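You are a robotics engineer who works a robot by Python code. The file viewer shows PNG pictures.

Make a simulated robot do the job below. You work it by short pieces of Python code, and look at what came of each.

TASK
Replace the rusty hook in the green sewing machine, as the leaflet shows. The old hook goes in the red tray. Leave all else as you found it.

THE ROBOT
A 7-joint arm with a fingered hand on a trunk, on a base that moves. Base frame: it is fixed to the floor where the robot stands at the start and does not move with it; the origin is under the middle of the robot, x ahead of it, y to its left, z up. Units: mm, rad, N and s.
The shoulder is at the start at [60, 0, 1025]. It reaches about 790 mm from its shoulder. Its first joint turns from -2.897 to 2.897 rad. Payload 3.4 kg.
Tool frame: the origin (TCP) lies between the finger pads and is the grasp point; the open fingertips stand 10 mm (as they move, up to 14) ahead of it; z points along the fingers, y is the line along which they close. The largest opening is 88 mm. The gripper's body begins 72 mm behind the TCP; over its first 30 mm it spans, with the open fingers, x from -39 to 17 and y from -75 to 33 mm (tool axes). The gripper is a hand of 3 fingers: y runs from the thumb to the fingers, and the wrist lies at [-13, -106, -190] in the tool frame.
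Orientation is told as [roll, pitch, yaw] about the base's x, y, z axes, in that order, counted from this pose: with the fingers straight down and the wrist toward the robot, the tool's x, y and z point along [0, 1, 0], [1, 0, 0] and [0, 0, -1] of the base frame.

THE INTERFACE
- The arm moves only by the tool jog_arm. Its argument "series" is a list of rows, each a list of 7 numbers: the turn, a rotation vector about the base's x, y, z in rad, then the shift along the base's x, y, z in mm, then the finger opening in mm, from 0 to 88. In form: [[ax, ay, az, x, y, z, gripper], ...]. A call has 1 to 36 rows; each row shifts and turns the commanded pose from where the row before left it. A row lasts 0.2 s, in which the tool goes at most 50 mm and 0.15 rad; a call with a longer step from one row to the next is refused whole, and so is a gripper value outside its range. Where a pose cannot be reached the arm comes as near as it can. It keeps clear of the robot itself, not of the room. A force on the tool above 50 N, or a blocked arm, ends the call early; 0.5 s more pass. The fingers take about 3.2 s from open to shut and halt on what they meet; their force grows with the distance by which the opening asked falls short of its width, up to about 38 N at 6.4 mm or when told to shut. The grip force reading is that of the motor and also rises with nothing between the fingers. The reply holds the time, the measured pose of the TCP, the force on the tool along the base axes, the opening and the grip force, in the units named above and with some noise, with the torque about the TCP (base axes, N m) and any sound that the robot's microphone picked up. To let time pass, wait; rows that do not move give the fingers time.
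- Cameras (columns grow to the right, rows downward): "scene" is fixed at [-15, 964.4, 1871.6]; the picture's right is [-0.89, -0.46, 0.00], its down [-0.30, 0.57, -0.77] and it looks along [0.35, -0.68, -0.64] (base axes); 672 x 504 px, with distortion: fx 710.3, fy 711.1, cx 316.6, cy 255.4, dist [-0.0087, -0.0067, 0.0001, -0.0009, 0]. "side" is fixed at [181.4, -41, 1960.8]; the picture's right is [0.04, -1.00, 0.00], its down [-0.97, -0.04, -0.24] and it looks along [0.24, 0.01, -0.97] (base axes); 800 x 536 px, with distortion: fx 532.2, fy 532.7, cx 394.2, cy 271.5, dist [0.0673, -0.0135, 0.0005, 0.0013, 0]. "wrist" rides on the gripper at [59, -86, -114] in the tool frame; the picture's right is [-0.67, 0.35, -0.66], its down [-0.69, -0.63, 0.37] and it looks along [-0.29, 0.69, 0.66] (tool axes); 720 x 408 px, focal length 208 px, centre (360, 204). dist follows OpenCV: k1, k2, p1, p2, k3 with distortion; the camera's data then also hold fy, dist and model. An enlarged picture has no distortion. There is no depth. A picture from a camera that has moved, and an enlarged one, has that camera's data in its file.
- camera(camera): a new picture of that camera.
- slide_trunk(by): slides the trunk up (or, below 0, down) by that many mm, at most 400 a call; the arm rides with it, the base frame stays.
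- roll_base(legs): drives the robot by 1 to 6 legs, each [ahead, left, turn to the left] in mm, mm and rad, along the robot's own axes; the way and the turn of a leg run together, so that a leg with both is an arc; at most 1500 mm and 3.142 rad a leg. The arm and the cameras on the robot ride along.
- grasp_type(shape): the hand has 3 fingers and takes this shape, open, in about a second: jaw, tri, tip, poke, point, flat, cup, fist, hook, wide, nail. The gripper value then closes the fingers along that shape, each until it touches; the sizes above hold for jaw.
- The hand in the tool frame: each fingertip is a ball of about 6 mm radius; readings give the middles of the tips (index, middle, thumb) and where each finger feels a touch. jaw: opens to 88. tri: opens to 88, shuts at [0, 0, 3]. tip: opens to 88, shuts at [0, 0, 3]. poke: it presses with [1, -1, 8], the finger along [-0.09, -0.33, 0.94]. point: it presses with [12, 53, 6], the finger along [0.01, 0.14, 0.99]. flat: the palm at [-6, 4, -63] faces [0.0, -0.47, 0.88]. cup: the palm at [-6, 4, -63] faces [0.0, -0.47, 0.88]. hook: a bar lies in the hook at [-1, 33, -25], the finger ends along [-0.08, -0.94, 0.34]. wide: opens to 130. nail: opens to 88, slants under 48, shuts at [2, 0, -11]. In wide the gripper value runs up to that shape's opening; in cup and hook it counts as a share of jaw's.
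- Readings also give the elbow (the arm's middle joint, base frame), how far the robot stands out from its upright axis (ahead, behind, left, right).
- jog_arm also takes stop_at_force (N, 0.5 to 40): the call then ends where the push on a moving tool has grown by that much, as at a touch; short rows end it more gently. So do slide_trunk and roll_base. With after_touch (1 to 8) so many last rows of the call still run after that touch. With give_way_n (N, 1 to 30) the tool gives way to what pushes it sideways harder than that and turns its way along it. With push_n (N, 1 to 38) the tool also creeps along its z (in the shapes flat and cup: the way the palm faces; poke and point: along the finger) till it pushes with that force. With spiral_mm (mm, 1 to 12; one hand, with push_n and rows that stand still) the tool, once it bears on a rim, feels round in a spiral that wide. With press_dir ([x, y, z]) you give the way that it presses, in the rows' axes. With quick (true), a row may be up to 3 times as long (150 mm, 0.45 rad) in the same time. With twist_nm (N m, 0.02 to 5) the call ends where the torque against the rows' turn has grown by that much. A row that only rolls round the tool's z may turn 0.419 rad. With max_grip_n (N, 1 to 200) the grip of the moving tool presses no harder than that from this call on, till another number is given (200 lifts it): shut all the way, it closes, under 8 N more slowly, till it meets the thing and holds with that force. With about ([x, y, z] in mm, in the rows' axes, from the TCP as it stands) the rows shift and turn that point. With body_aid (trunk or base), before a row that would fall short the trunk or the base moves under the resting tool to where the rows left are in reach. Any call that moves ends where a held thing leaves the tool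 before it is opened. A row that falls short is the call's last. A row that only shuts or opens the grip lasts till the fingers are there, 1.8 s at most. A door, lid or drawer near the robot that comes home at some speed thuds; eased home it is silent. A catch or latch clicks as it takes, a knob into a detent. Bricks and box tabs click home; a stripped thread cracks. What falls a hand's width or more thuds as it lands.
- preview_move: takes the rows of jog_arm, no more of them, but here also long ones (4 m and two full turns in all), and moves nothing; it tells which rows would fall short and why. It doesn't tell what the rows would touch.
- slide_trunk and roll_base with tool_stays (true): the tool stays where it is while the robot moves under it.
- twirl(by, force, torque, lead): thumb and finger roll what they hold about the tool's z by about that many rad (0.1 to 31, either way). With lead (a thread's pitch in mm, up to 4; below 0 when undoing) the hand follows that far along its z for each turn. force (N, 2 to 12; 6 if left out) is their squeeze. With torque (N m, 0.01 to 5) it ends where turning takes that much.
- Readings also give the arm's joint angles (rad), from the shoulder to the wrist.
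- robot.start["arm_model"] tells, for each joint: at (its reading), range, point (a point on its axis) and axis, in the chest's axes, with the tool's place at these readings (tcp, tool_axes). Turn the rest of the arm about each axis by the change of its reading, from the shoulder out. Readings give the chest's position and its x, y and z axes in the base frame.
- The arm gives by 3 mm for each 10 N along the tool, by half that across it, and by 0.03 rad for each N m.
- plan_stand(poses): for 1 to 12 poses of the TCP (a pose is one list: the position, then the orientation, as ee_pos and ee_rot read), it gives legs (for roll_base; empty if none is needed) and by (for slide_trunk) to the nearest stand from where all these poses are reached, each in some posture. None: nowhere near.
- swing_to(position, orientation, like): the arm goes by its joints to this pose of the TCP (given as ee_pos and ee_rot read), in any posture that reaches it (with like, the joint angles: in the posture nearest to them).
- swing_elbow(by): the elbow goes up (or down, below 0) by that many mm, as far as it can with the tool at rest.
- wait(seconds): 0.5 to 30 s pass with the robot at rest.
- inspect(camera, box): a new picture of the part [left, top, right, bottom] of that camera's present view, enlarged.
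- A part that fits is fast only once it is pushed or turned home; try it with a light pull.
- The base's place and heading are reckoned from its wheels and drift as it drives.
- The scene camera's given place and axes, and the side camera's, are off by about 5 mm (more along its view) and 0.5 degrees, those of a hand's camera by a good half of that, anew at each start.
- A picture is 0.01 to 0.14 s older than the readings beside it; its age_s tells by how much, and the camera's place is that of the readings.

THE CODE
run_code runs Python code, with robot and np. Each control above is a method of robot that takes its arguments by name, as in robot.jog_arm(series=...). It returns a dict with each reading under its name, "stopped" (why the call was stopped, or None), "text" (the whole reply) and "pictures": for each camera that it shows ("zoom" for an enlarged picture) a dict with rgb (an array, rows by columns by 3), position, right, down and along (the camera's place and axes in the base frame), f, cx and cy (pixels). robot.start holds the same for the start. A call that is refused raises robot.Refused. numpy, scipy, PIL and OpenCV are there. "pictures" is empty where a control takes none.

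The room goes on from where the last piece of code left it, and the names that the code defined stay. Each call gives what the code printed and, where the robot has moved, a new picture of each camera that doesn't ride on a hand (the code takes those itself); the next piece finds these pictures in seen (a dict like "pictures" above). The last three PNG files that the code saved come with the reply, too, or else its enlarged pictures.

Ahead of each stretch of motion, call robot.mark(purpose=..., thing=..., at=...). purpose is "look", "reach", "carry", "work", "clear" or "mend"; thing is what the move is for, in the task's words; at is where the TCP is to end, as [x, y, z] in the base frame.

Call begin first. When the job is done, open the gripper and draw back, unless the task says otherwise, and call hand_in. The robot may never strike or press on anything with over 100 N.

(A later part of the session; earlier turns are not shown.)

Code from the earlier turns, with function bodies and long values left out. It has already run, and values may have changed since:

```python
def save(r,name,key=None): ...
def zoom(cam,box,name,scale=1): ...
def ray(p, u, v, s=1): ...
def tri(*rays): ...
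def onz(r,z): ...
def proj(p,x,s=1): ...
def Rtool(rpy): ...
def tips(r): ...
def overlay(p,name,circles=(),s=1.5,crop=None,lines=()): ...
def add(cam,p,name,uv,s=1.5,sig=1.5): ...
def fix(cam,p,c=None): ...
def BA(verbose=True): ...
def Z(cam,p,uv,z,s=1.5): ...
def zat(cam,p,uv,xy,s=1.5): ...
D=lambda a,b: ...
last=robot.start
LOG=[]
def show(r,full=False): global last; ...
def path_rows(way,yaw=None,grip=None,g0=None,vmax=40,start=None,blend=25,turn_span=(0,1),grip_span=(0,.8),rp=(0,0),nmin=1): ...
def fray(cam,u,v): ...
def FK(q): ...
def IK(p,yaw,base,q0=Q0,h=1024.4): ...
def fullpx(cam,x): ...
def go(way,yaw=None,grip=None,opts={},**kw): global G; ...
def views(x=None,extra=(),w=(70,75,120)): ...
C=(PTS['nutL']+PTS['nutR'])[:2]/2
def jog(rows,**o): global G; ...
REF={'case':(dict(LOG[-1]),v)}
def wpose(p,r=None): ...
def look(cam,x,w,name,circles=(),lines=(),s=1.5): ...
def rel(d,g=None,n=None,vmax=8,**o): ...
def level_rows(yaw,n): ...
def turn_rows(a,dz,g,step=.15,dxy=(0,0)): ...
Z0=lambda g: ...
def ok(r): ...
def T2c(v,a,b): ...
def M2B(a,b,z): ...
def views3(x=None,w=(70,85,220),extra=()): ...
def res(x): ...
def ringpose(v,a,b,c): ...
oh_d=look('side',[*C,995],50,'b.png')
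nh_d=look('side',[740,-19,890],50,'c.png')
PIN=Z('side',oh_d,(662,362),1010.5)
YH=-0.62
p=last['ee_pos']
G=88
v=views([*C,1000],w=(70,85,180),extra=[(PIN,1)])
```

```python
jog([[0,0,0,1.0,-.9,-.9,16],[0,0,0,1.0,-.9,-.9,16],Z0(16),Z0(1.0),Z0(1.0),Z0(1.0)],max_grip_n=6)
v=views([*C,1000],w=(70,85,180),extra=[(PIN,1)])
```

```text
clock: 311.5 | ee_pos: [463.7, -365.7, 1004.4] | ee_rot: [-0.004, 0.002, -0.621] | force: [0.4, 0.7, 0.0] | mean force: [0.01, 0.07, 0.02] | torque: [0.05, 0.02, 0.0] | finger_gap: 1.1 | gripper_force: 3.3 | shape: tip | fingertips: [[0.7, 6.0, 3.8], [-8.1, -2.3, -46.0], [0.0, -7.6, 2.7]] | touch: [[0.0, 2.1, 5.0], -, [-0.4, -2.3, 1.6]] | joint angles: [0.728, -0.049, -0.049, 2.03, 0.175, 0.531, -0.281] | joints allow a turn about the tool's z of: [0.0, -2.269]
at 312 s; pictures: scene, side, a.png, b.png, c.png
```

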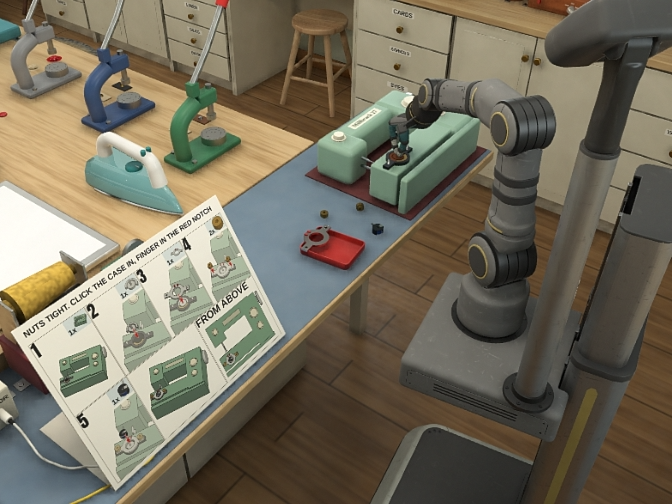

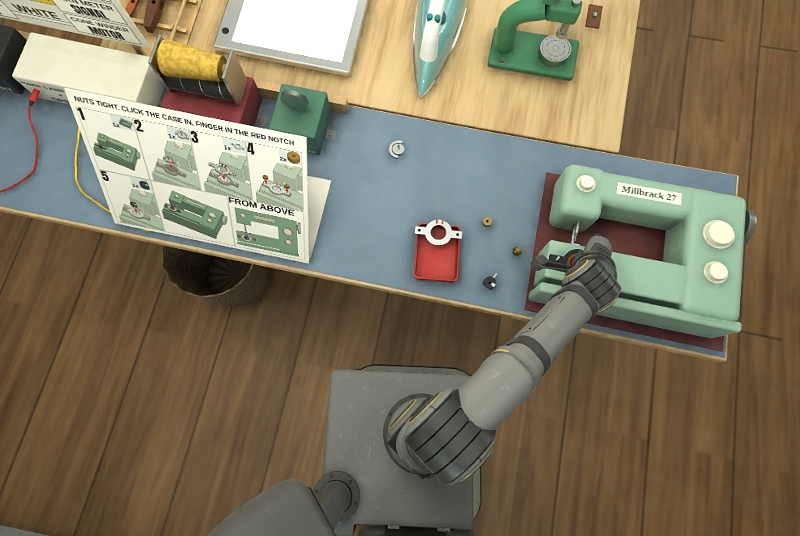

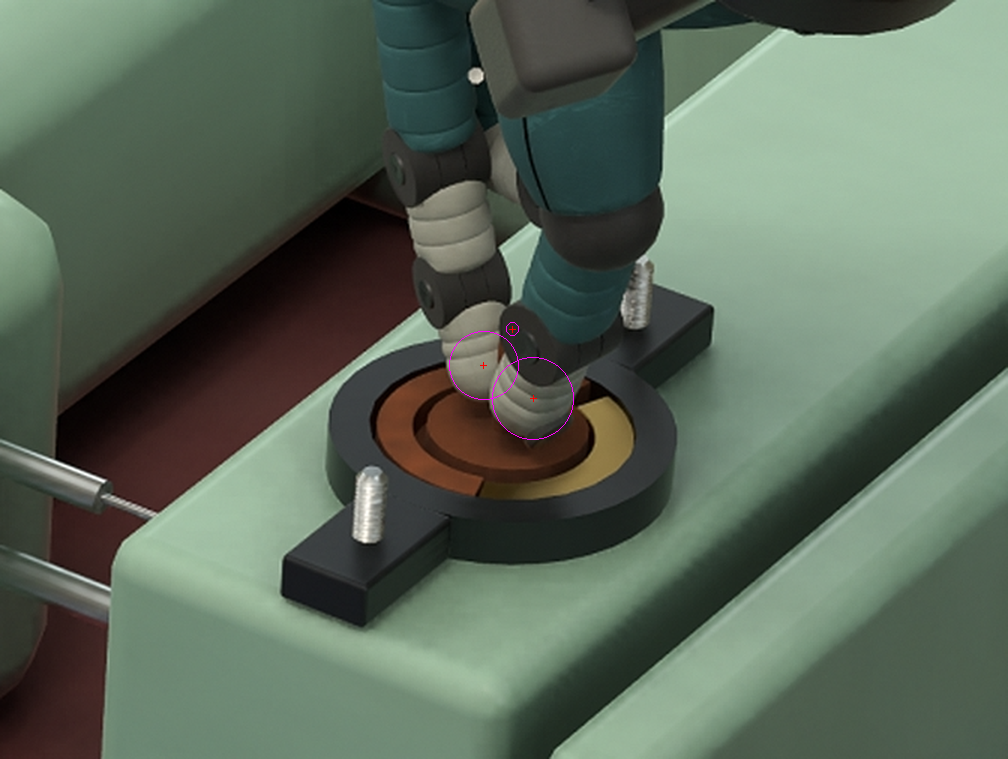

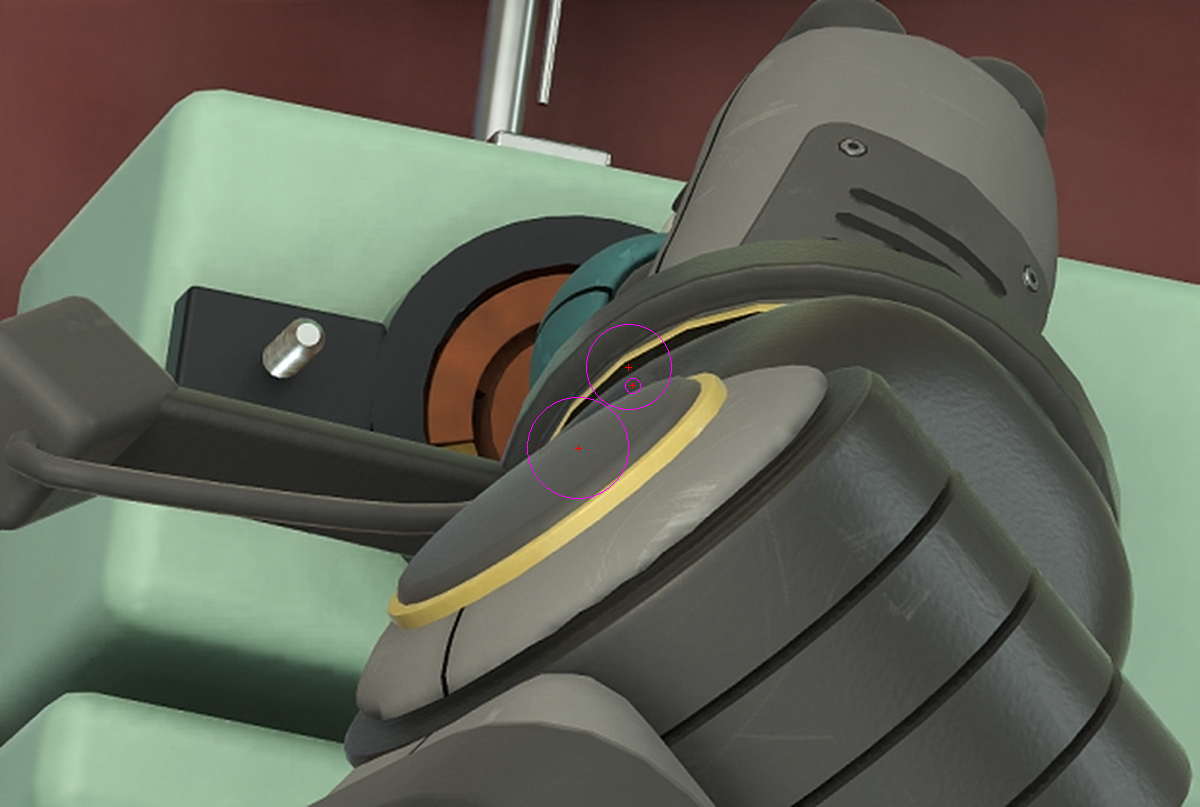

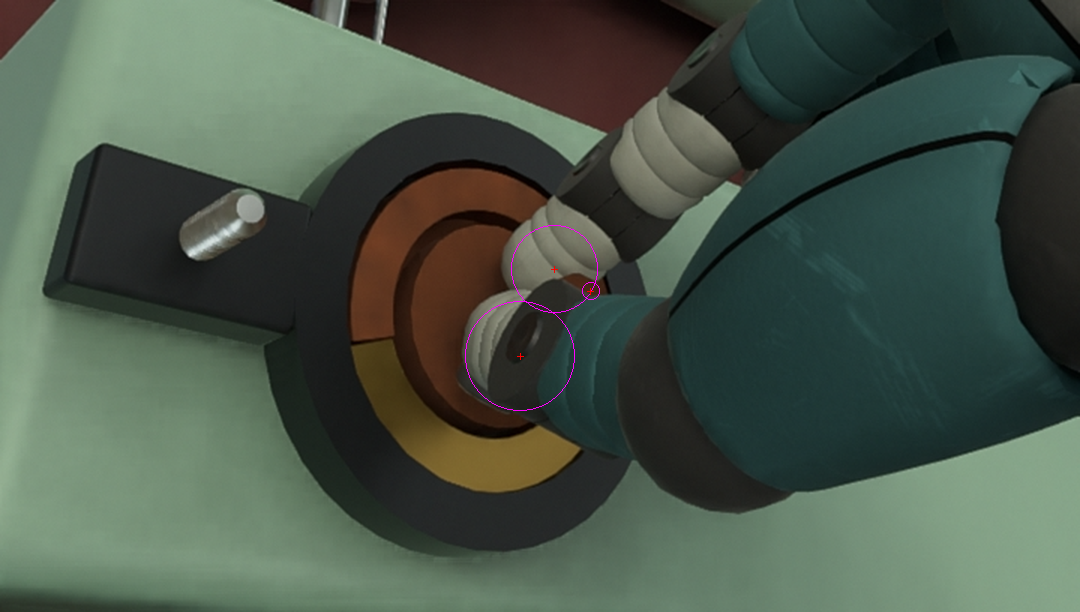

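```python
REF['hook']=(dict(LOG[-1]),v)
robot.mark(purpose='carry',thing='rusty hook',at=[478,-108,903])
jog([[0,0,0,0,0,d,1.0] for d in (1,1.5,1.5,2,2,3,4,5,4,2)],stop_at_force=5)
v=views([*C,1010],w=(70,85,180))
```

```text
clock: 314.0 | ee_pos: [463.7, -366.1, 1029.0] | ee_rot: [-0.003, 0.002, -0.621] | force: [0.0, -0.4, -0.4] | torque: [0.02, 0.01, 0.02] | finger_gap: 0.7 | gripper_force: 2.8 | shape: tip | fingertips: [[0.7, 6.0, 3.8], [-7.8, -3.2, -45.4], [0.0, -7.6, 2.7]] | touch: [[-0.6, 1.9, 3.1], -, [-1.2, -2.0, 2.9]] | joint angles: [0.728, -0.07, -0.049, 1.972, 0.152, 0.607, -0.253] | joints allow a turn about the tool's z of: [2.443, -2.269]
at 314 s; pictures: scene, side, a.png, b.png, c.png
```

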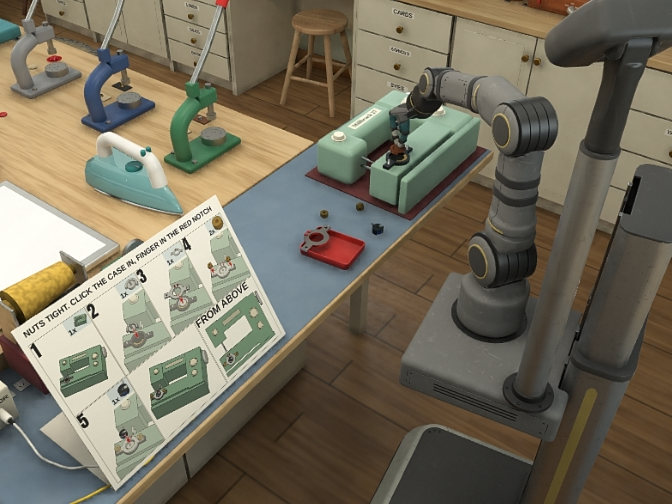

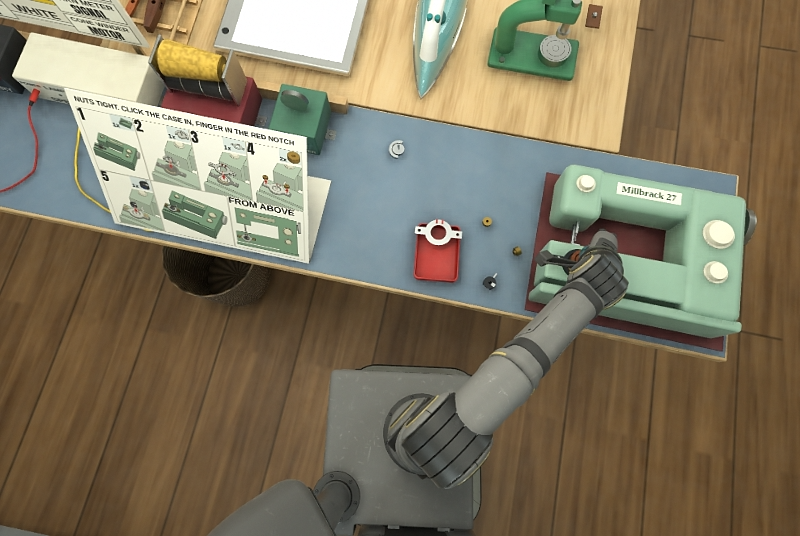

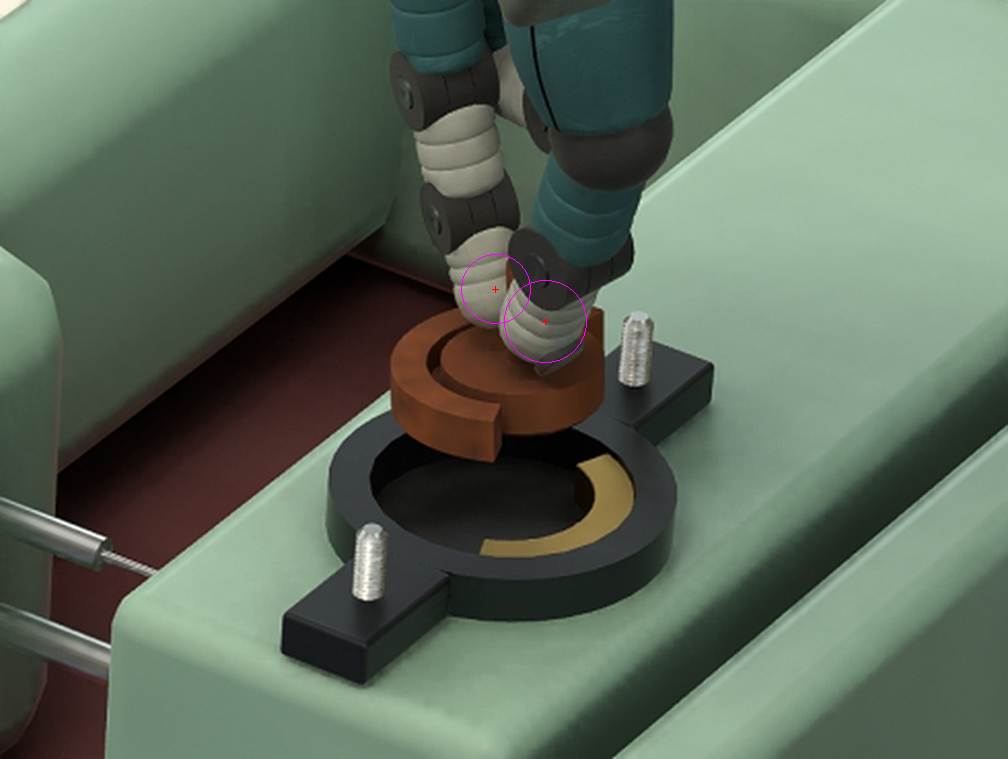

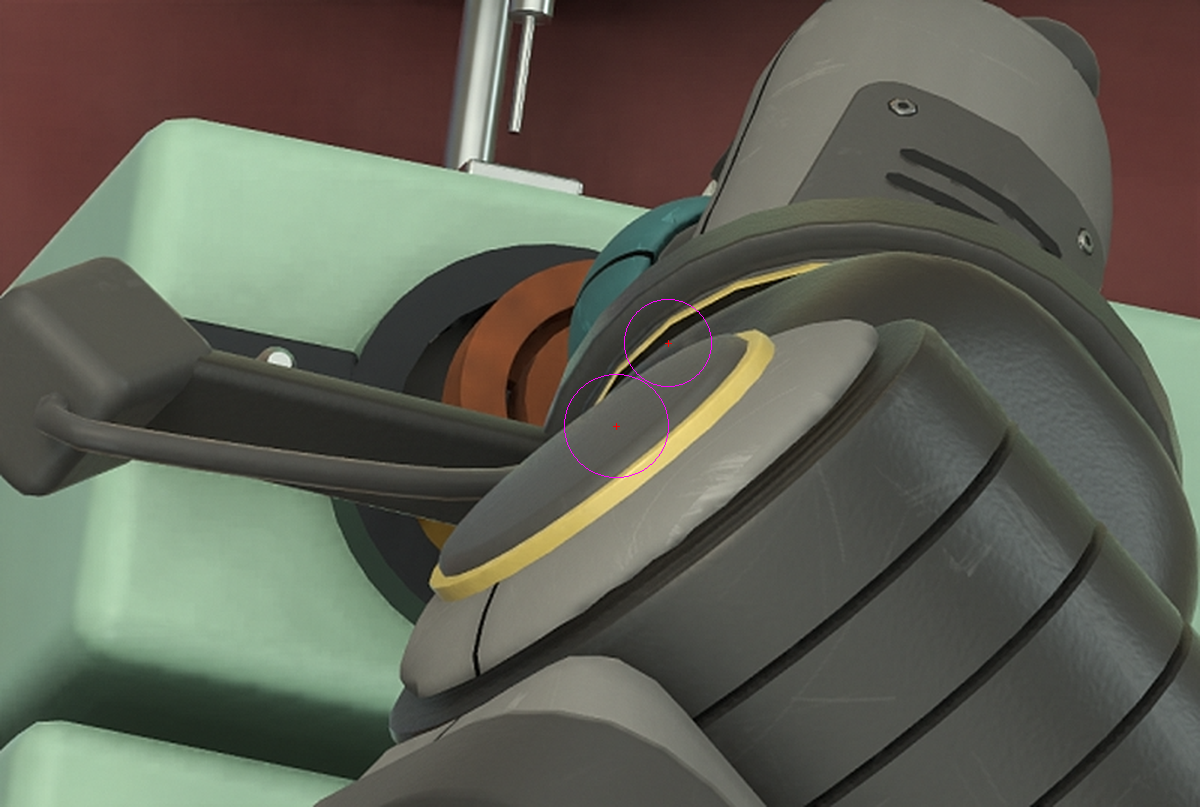

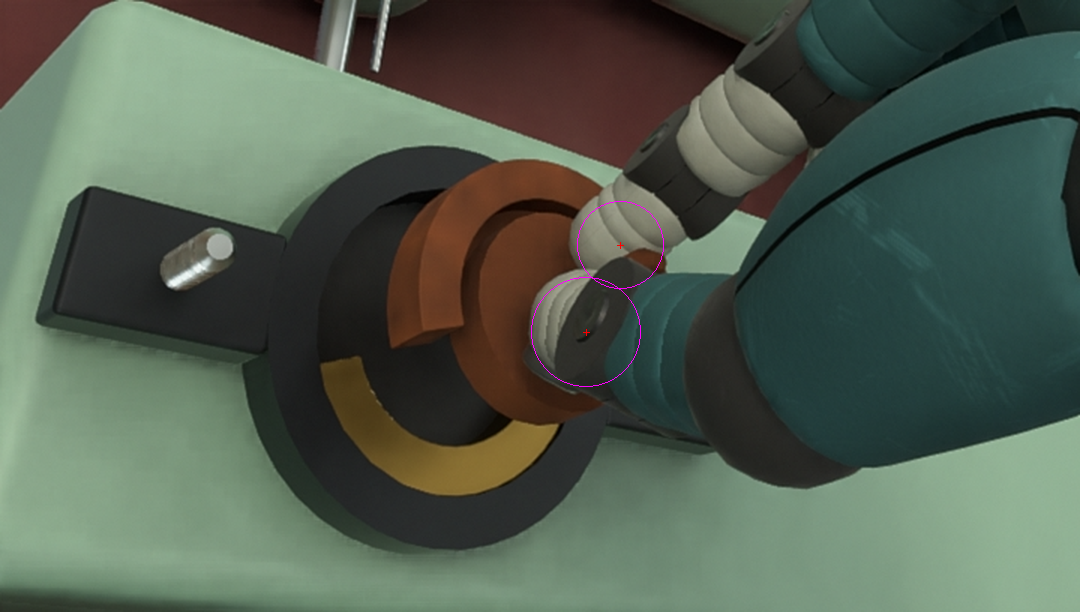

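```python
REF['hook_up']=(dict(LOG[-1]),v)
assert G==1.0
ok(go([[466,-345,1040],[472,-250,1040],[481,-108,990],[481,-108,914]],0.6,1.0,blend=50,vmax=28,turn_span=(0,.8)))
assert 'touch' in last['text']
jog([[0,0,0,0,0,-1.2,1.0]]*13,stop_at_force=1.5)
v=views(np.array(last['ee_pos'])-[0,0,10],w=(90,85,220))
```

```text
clock: 317.6 | ee_pos: [481.4, -108.1, 914.8] | ee_rot: [0.004, 0.007, 0.6] | force: [0.2, 0.3, -0.2] | torque: [-0.03, 0.03, -0.01] | finger_gap: 1.2 | gripper_force: 6.1 | shape: tip | fingertips: [[2.1, 3.0, 3.0], [-7.9, -1.9, -46.7], [-0.2, -5.0, 1.6]] | joint angles: [0.305, -0.059, -0.031, 2.356, 0.92, 0.649, -1.635] | joints allow a turn about the tool's z of: [0.524, -3.142] | stopped in row 16: the held thing left the tool; the commanded pose is now the measured one
Traceback (most recent call last):
  File "code54", line 3, in <module>
    ok(go([[466,-345,1040],[472,-250,1040],[481,-108,990],[481,-108,914]],0.6,1.0,blend=50,vmax=28,turn_span=(0,.8)))
    ~~^^^^^^^^^^^^^^^^^^^^^^^^^^^^^^^^^^^^^^^^^^^^^^^^^^^^^^^^^^^^^^^^^^^^^^^^^^^^^^^^^^^^^^^^^^^^^^^^^^^^^^^^^^^^^^^
  File "code32", line 2, in ok
    assert r['stopped'] is None and 'thud' not in r['text'],'check'
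           ^^^^^^^^^^^^^^^^^^^^^^^^^^^^^^^^^^^^^^^^^^^^^^^^
AssertionError: check
at 318 s; pictures: scene, side
```

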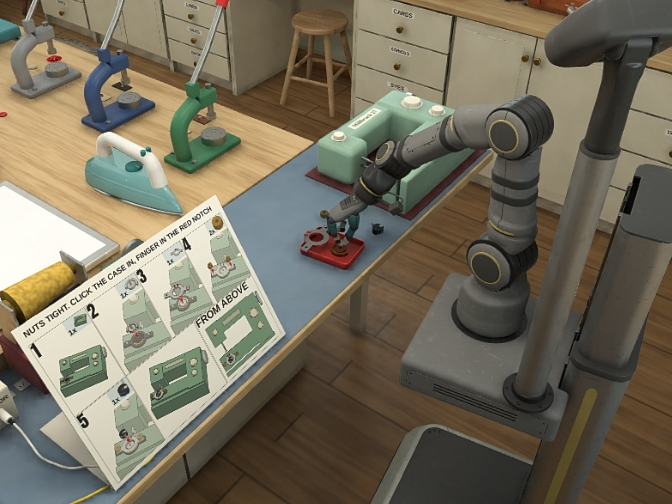

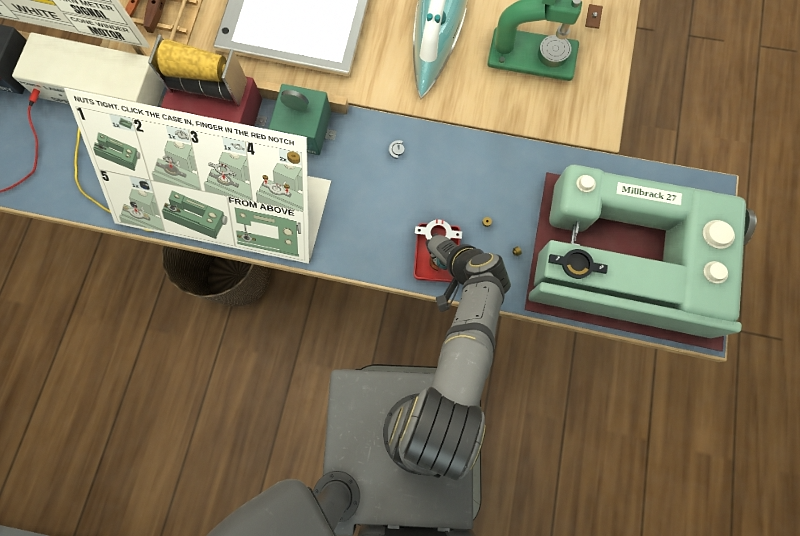

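```python
v=views(np.array(last['ee_pos'])-[0,0,15],w=(90,85,220))
```

```text
at 318 s; pictures: a.png, b.png, c.png
```

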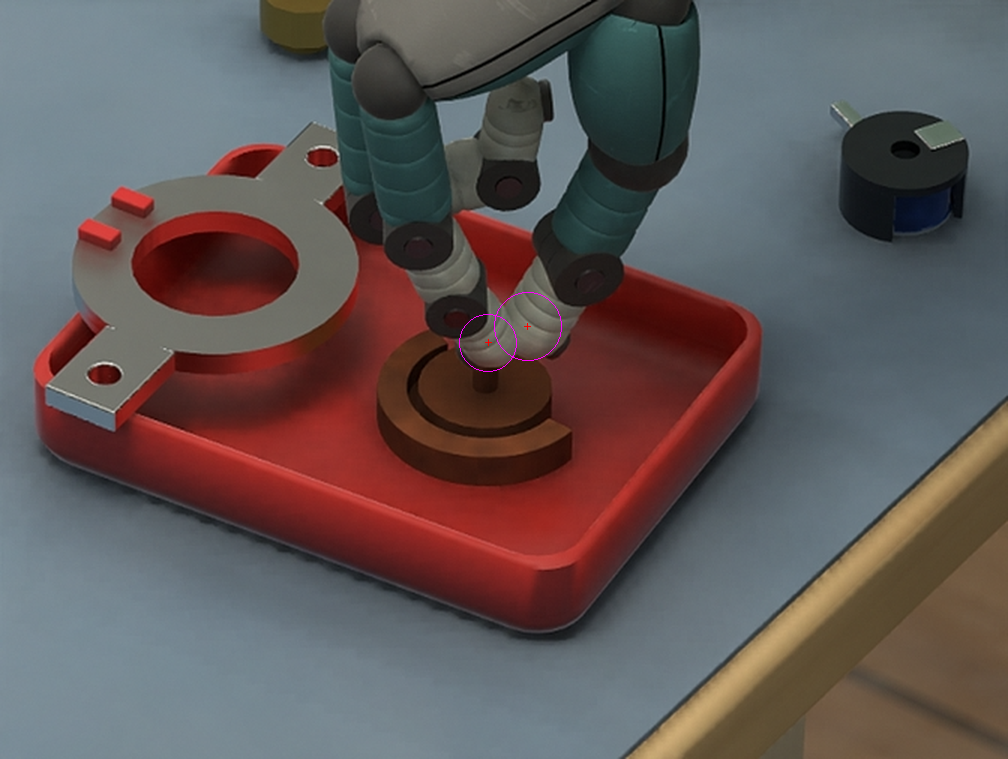

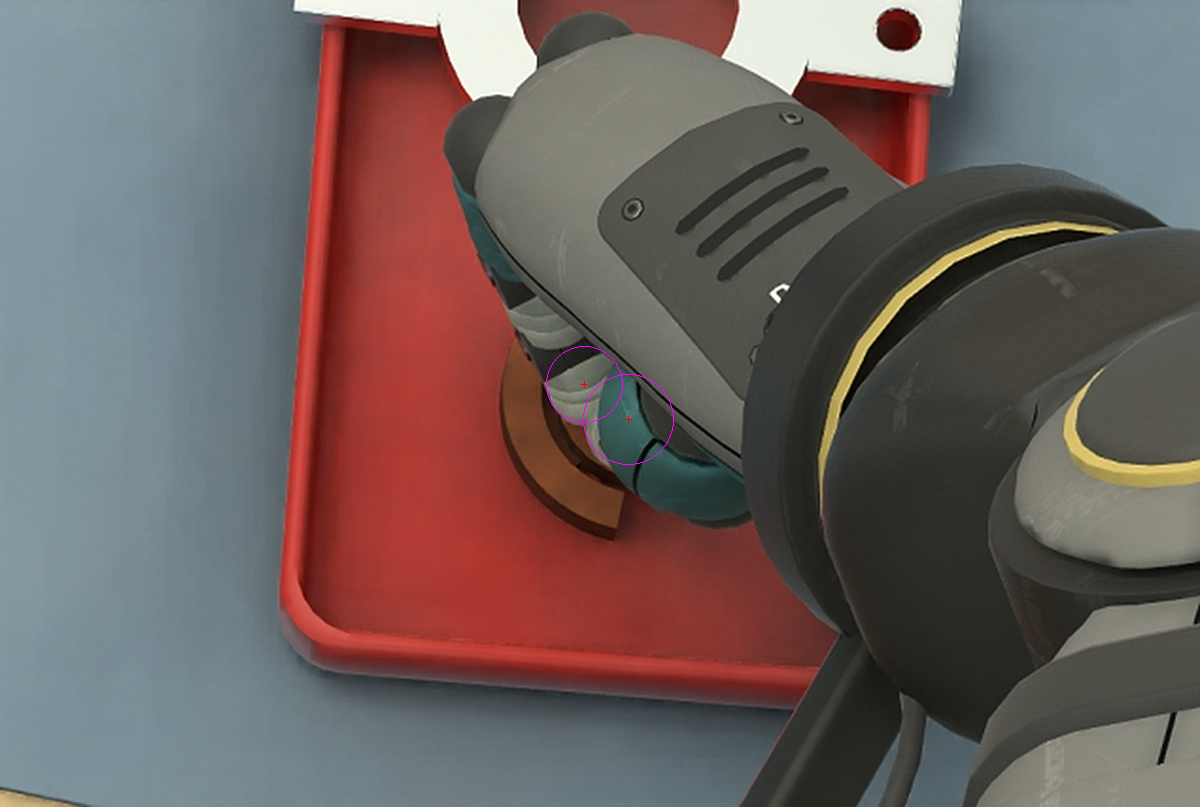

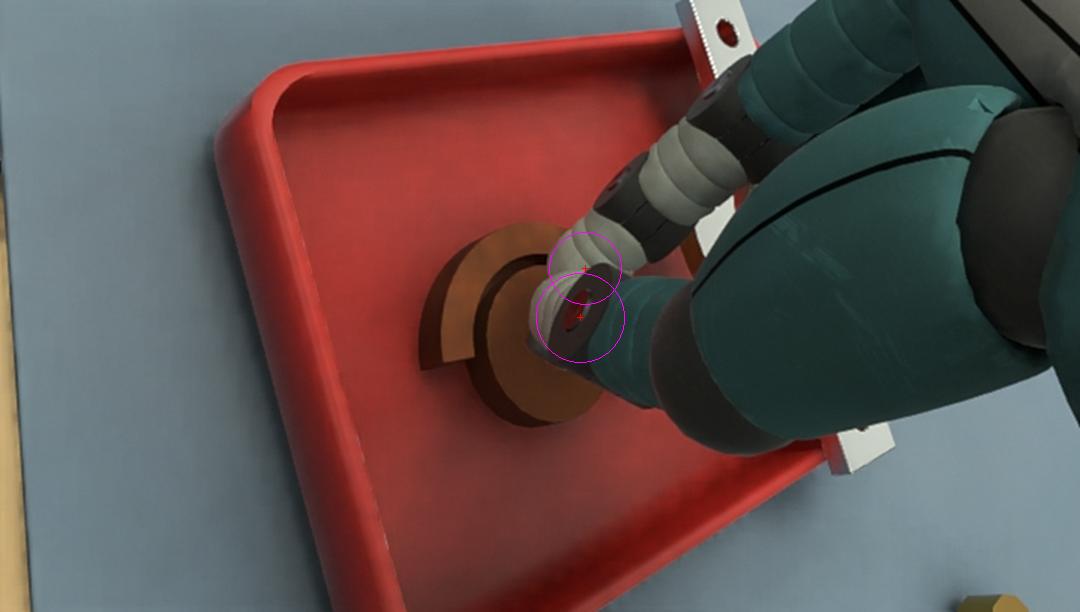

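```python
race_d=look('side',[*C,993],50,'a.png')
print('old pin',Z('scene',v[0],(485,388),890))
A=Z('side',nh_d,(572,620),888);B=Z('side',nh_d,(693,233),888);c0=Z('side',nh_d,(586,410),886.7);HP=Z('side',nh_d,(585,310),906);print(A,B,c0,HP)
e=B-A;HA=np.arctan2(e[0],-e[1]);print('new hook axis',HA,np.linalg.norm(e))
dA=Z('side',oh_d,(324,465),992);dB=Z('side',oh_d,(822,570),992);dAi=Z('side',oh_d,(398,454),992);dBi=Z('side',oh_d,(750,527),992)
e=dB-dA;e2=dBi-dAi;RA=np.arctan2(e2[0],-e2[1]);print('race axis',np.arctan2(e[0],-e[1]),RA)
robot.mark(purpose='reach',thing='new hook',at=[float(HP[0]),float(HP[1]),900])
YP=0.88
jog([Z0(16)])
p=last['ee_pos']
ok(go([[p[0],p[1],955],[HP[0],HP[1],950],[HP[0],HP[1],920]],YP,16,blend=40,turn_span=(.1,.9),vmax=36))
t=tips(last);cs=[(t[0],5.5),(t[2],6.5),(HP,1)]
v=[None,look('side',HP,75,'b.png',cs),look('wrist',HP,180,'c.png',cs)]
```

```text
old pin [ 488.49  -116.112  890.   ]
[718.513 -17.954 888.   ] [758.178 -27.513 888.   ] [740.433 -18.329 886.7  ] [740.399 -18.188 906.   ]
new hook axis 1.3343124155666044 40.80097523179268
race axis -0.17668772436350452 -0.17327041963669482
clock: 318.8 | ee_pos: [481.3, -108.2, 914.7] | ee_rot: [0.005, 0.006, 0.599] | force: [0.2, 0.6, -0.8] | mean force: [-0.08, -0.12, 0.09] | torque: [-0.02, -0.05, -0.02] | finger_gap: 13.4 | gripper_force: 0.3 | shape: tip | fingertips: [[-0.6, 14.2, 4.2], [-8.3, -2.2, -39.9], [0.0, -15.1, 3.3]] | joint angles: [0.305, -0.059, -0.031, 2.356, 0.92, 0.649, -1.635] | joints allow a turn about the tool's z of: [0.524, -3.142]
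clock: 322.5 | ee_pos: [741.5, -19.3, 922.3] | ee_rot: [0.0, 0.001, 0.882] | force: [-0.6, -0.4, -0.4] | torque: [0.01, 0.02, 0.04] | finger_gap: 13.4 | gripper_force: 0.0 | shape: tip | fingertips: [[-0.6, 14.2, 4.2], [-7.7, -2.6, -39.7], [0.0, -15.1, 3.3]] | joint angles: [0.066, 0.939, 0.061, 0.869, 0.548, 0.99, -1.148] | joints allow a turn about the tool's z of: [1.92, -0.175]
at 322 s; pictures: scene, side, a.png, b.png, c.png
```

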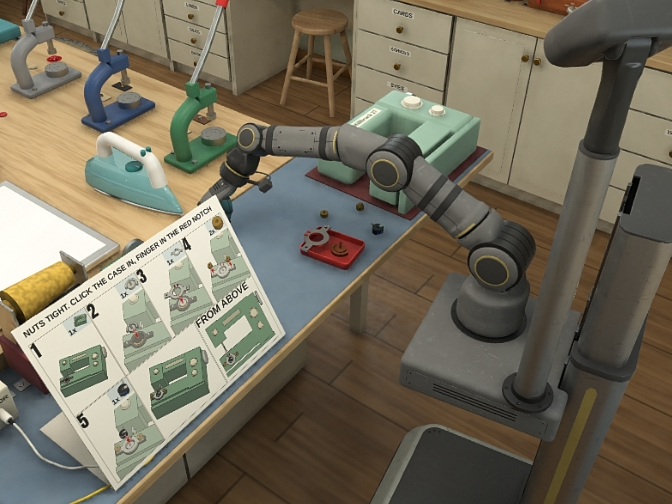

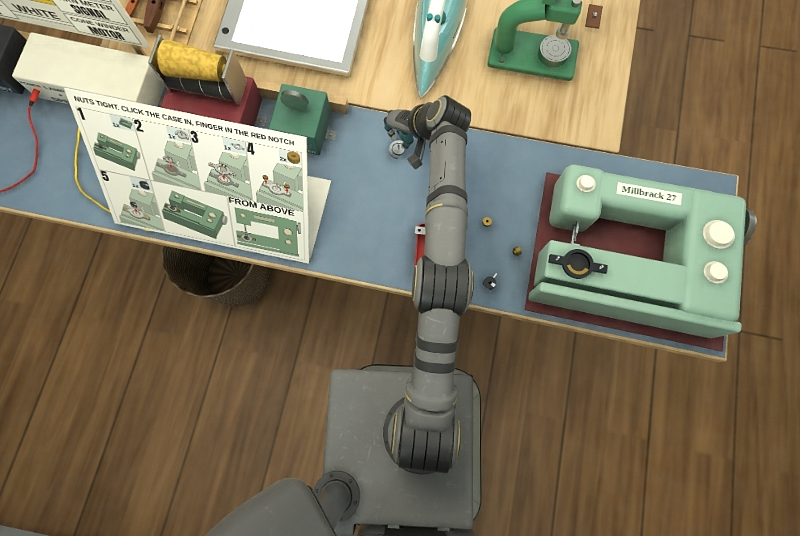

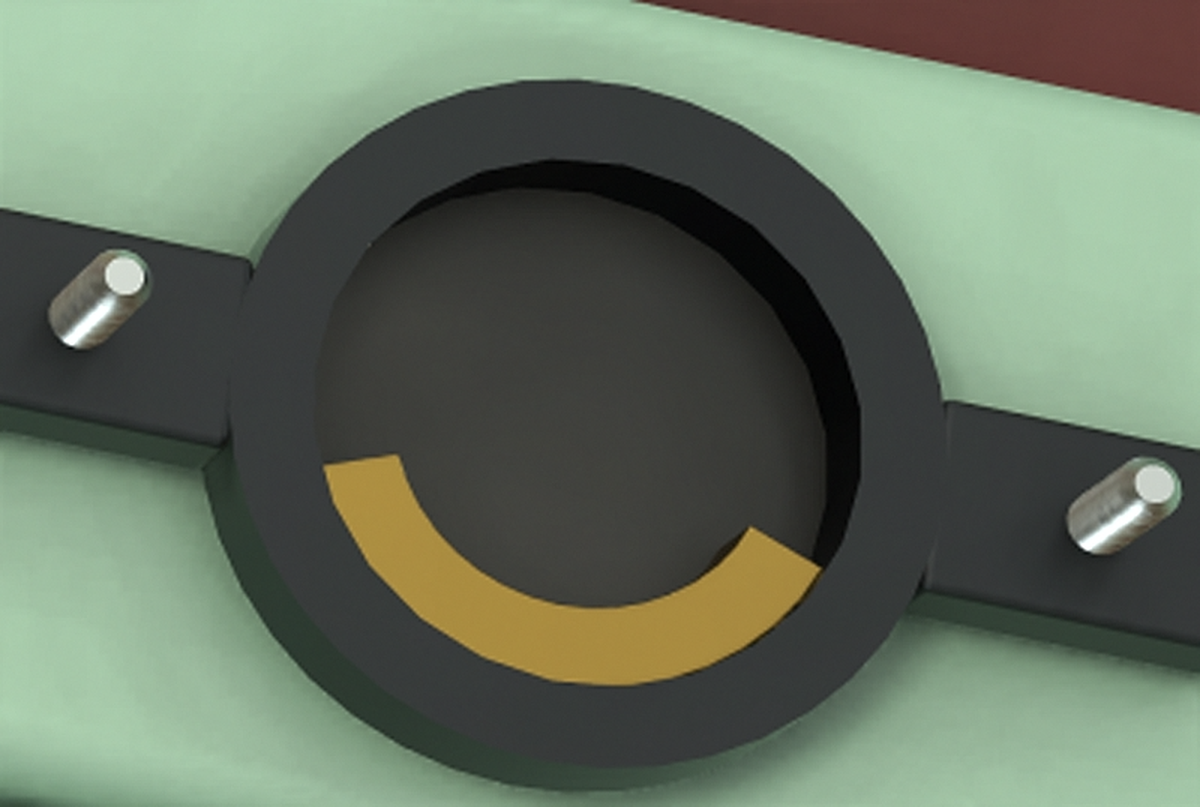

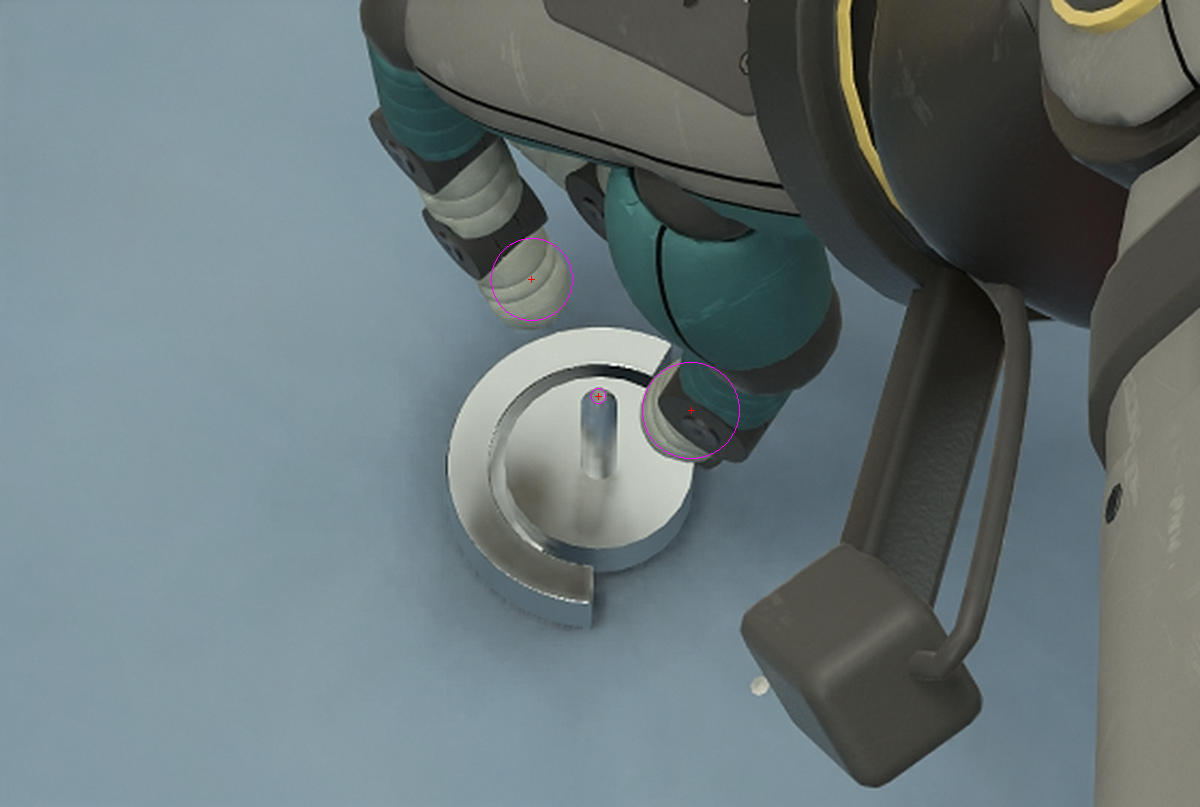

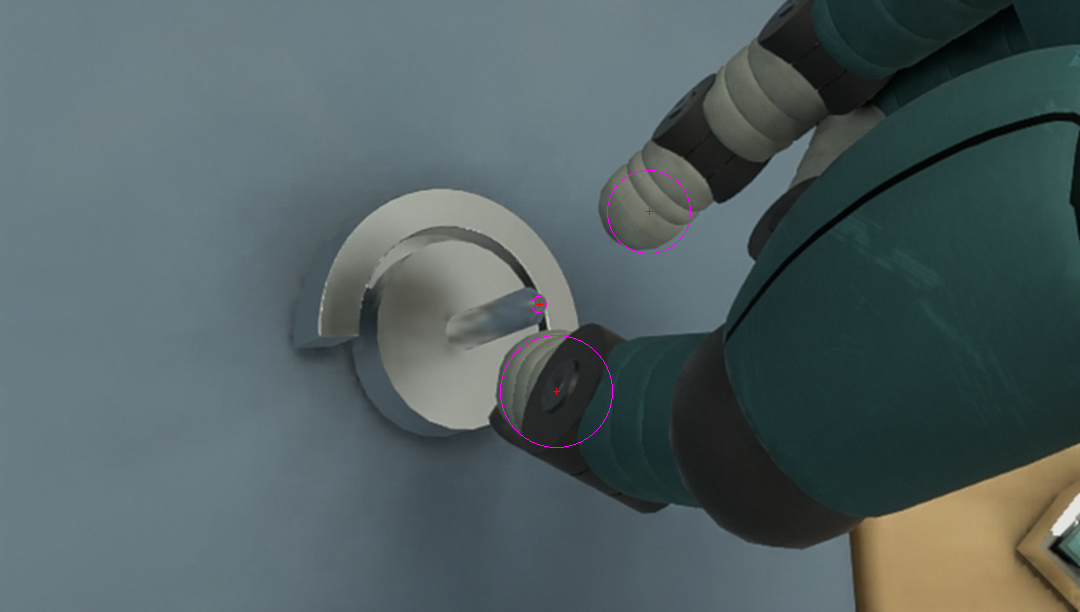

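```python
print(tri(ray(fix('side',v[1]),598.5,396,1.5),ray(fix('wrist',v[2]),540,301,1.5)))
ok(rel([-0.6,0.8,-22.0],16,stop_at_force=3))
def views2(x,w=(50,120),extra=()):
    t=tips(last);cs=[(t[0],6),(t[2],6.6)]+list(extra);print('tips',t.round(1).tolist())
    return [None,look('side',x,w[0],'b.png',cs),look('wrist',x,w[1],'c.png',cs)]
v=views2(HP-[0,0,8],extra=[(HP,1)])
```

```text
(array([739.446, -18.167, 907.683]), [0.10048363075184186, 0.10048363075191141])
clock: 323.9 | ee_pos: [738.7, -17.5, 898.4] | ee_rot: [0.0, 0.001, 0.882] | force: [-0.9, -0.6, 0.2] | torque: [0.0, 0.01, 0.01] | finger_gap: 13.4 | gripper_force: 0.0 | shape: tip | fingertips: [[-0.6, 14.2, 4.2], [-7.7, -2.6, -39.7], [0.0, -15.1, 3.3]] | joint angles: [0.073, 0.946, 0.075, 0.929, 0.559, 0.93, -1.185] | joints allow a turn about the tool's z of: [2.094, -0.175]
tips [[748.2, -6.9, 894.2], [743.0, -24.4, 938.1], [729.1, -29.2, 895.1]]
at 324 s; pictures: scene, side, b.png, c.png
```

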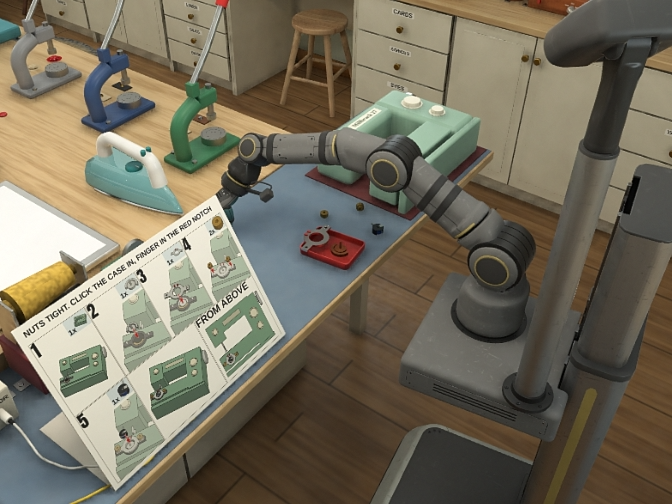

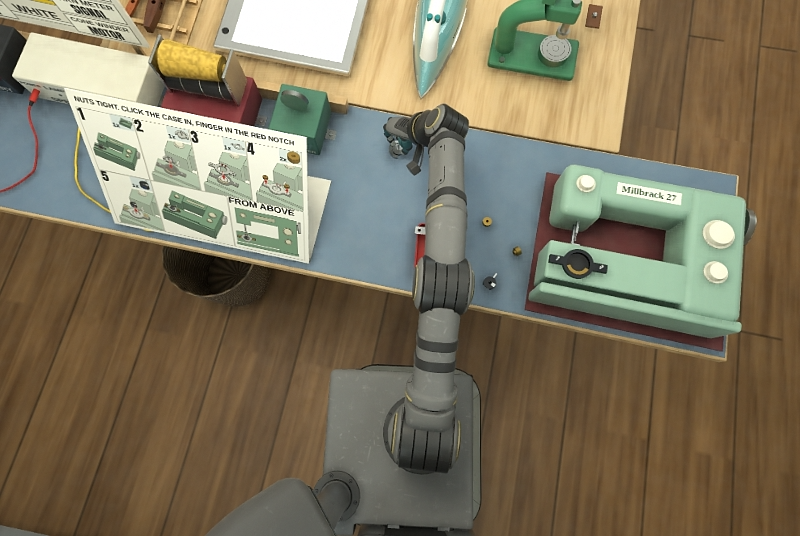

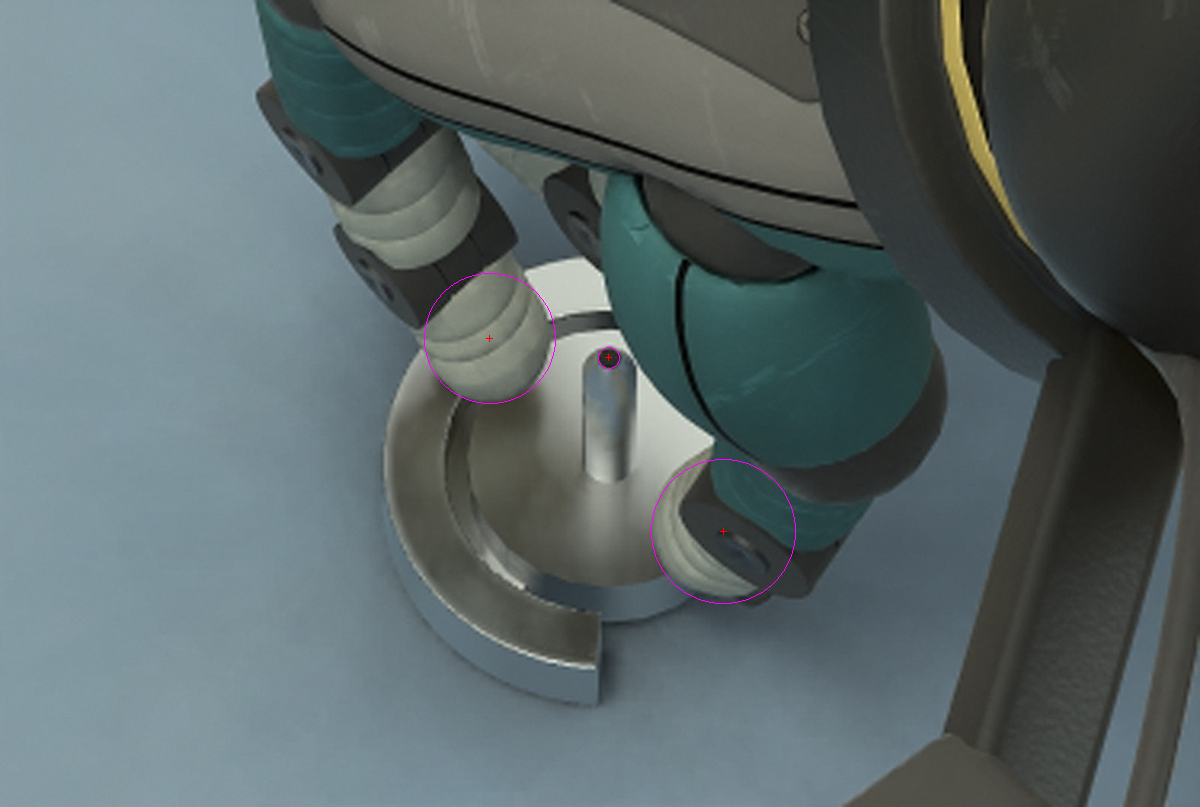

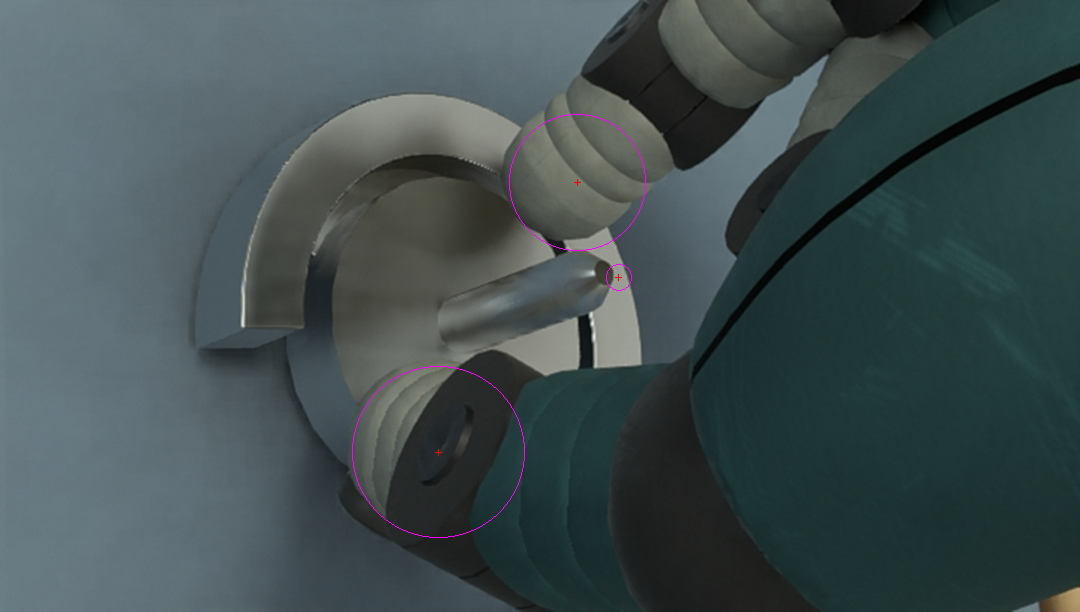

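```python
def T2w(v,a,b,cam='side'): 
    return tri(ray(fix(cam,v[1 if cam=='side' else 0]),*a,1.5),ray(fix('wrist',v[2]),*b,1.5))
Rt=Rtool(last['ee_rot']);p=np.array(last['ee_pos'])
for n,a,b in (('index',(487,340),(570,173)),('thumb',(723,528),(436,447)),('top',(609,357),(603,274)),('base',(608,458),(460,325)),('A',(598,668),(244,326)),('Abot',(598,704),(197,348))):
    x,e=T2w(v,a,b);print(n,x.round(2),(Rt.T@(x-p)).round(2),round(e[0],2))
RC=Z('side',race_d,(587.5,423),993);print('race centre',RC, Z('side',race_d,(315,400),993),Z('side',race_d,(860,445),993))
rows=path_rows([[740,-18,930],[560,-200,1035],[*RC[:2],1040],[*RC[:2],1019]],YP+RA-HA,2.5,2.5,vmax=44,blend=50,turn_span=(.03,.9));print(len(rows),robot.preview_move(series=rows)['text'])
```

```text
index [747.68  -6.38 894.27] [ 0.14 14.3   4.12] 0.38
thumb [729.8  -28.88 894.14] [ -0.36 -14.44   4.28] 0.28
top [741.57 -17.69 903.37] [-2.34  1.67 -4.97] 0.53
base [741.07 -17.7  884.73] [-1.95  1.37 13.67] 0.53
A [718.2  -17.86 887.48] [ 15.59 -13.29  10.94] 0.59
Abot [718.34 -17.93 879.92] [ 15.45 -13.25  18.49] 0.56
race centre [ 463.513 -365.632  993.   ] [ 464.487 -344.349  993.   ] [ 462.623 -386.895  993.   ]
18 every row is in reach
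fingertips at the last pose, as now bent (base frame): [[475.0, -375.0, 1016.0], [456.0, -371.0, 1059.0], [451.0, -358.0, 1017.0]]
at 324 s; pictures: scene, side
```

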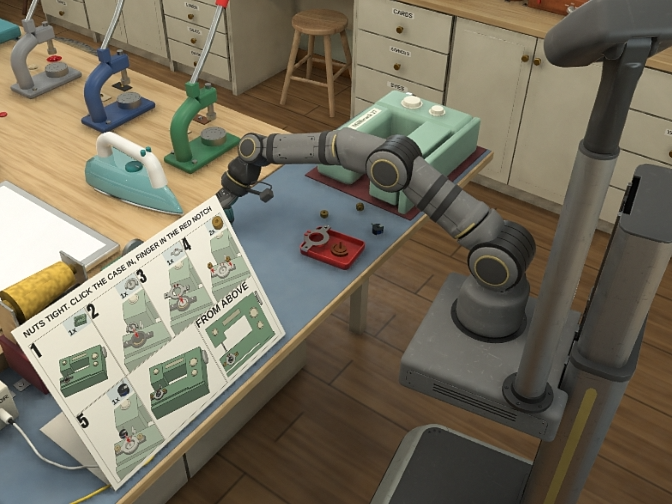

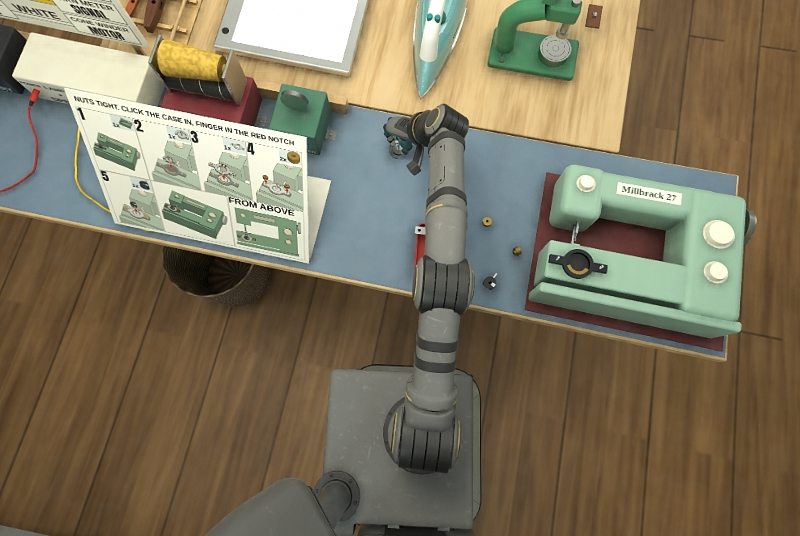

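```python
jog([[0,0,0,1.1,-.25,.2,16],[0,0,0,1.1,-.25,.2,16]])
v=views2(HP-[0,0,8],extra=[(HP,1)])
```

```text
clock: 324.6 | ee_pos: [740.4, -19.0, 899.8] | ee_rot: [0.0, 0.001, 0.882] | force: [-0.1, -0.2, 0.5] | torque: [0.0, 0.02, -0.01] | finger_gap: 13.4 | gripper_force: 0.1 | shape: tip | fingertips: [[-0.6, 14.2, 4.2], [-7.7, -2.6, -39.7], [0.0, -15.1, 3.3]] | joint angles: [0.072, 0.958, 0.073, 0.904, 0.555, 0.941, -1.18] | joints allow a turn about the tool's z of: [1.92, -0.175]
tips [[749.9, -8.4, 895.6], [744.7, -25.9, 939.5], [730.8, -30.7, 896.5]]
at 325 s; pictures: scene, side, b.png, c.png
```

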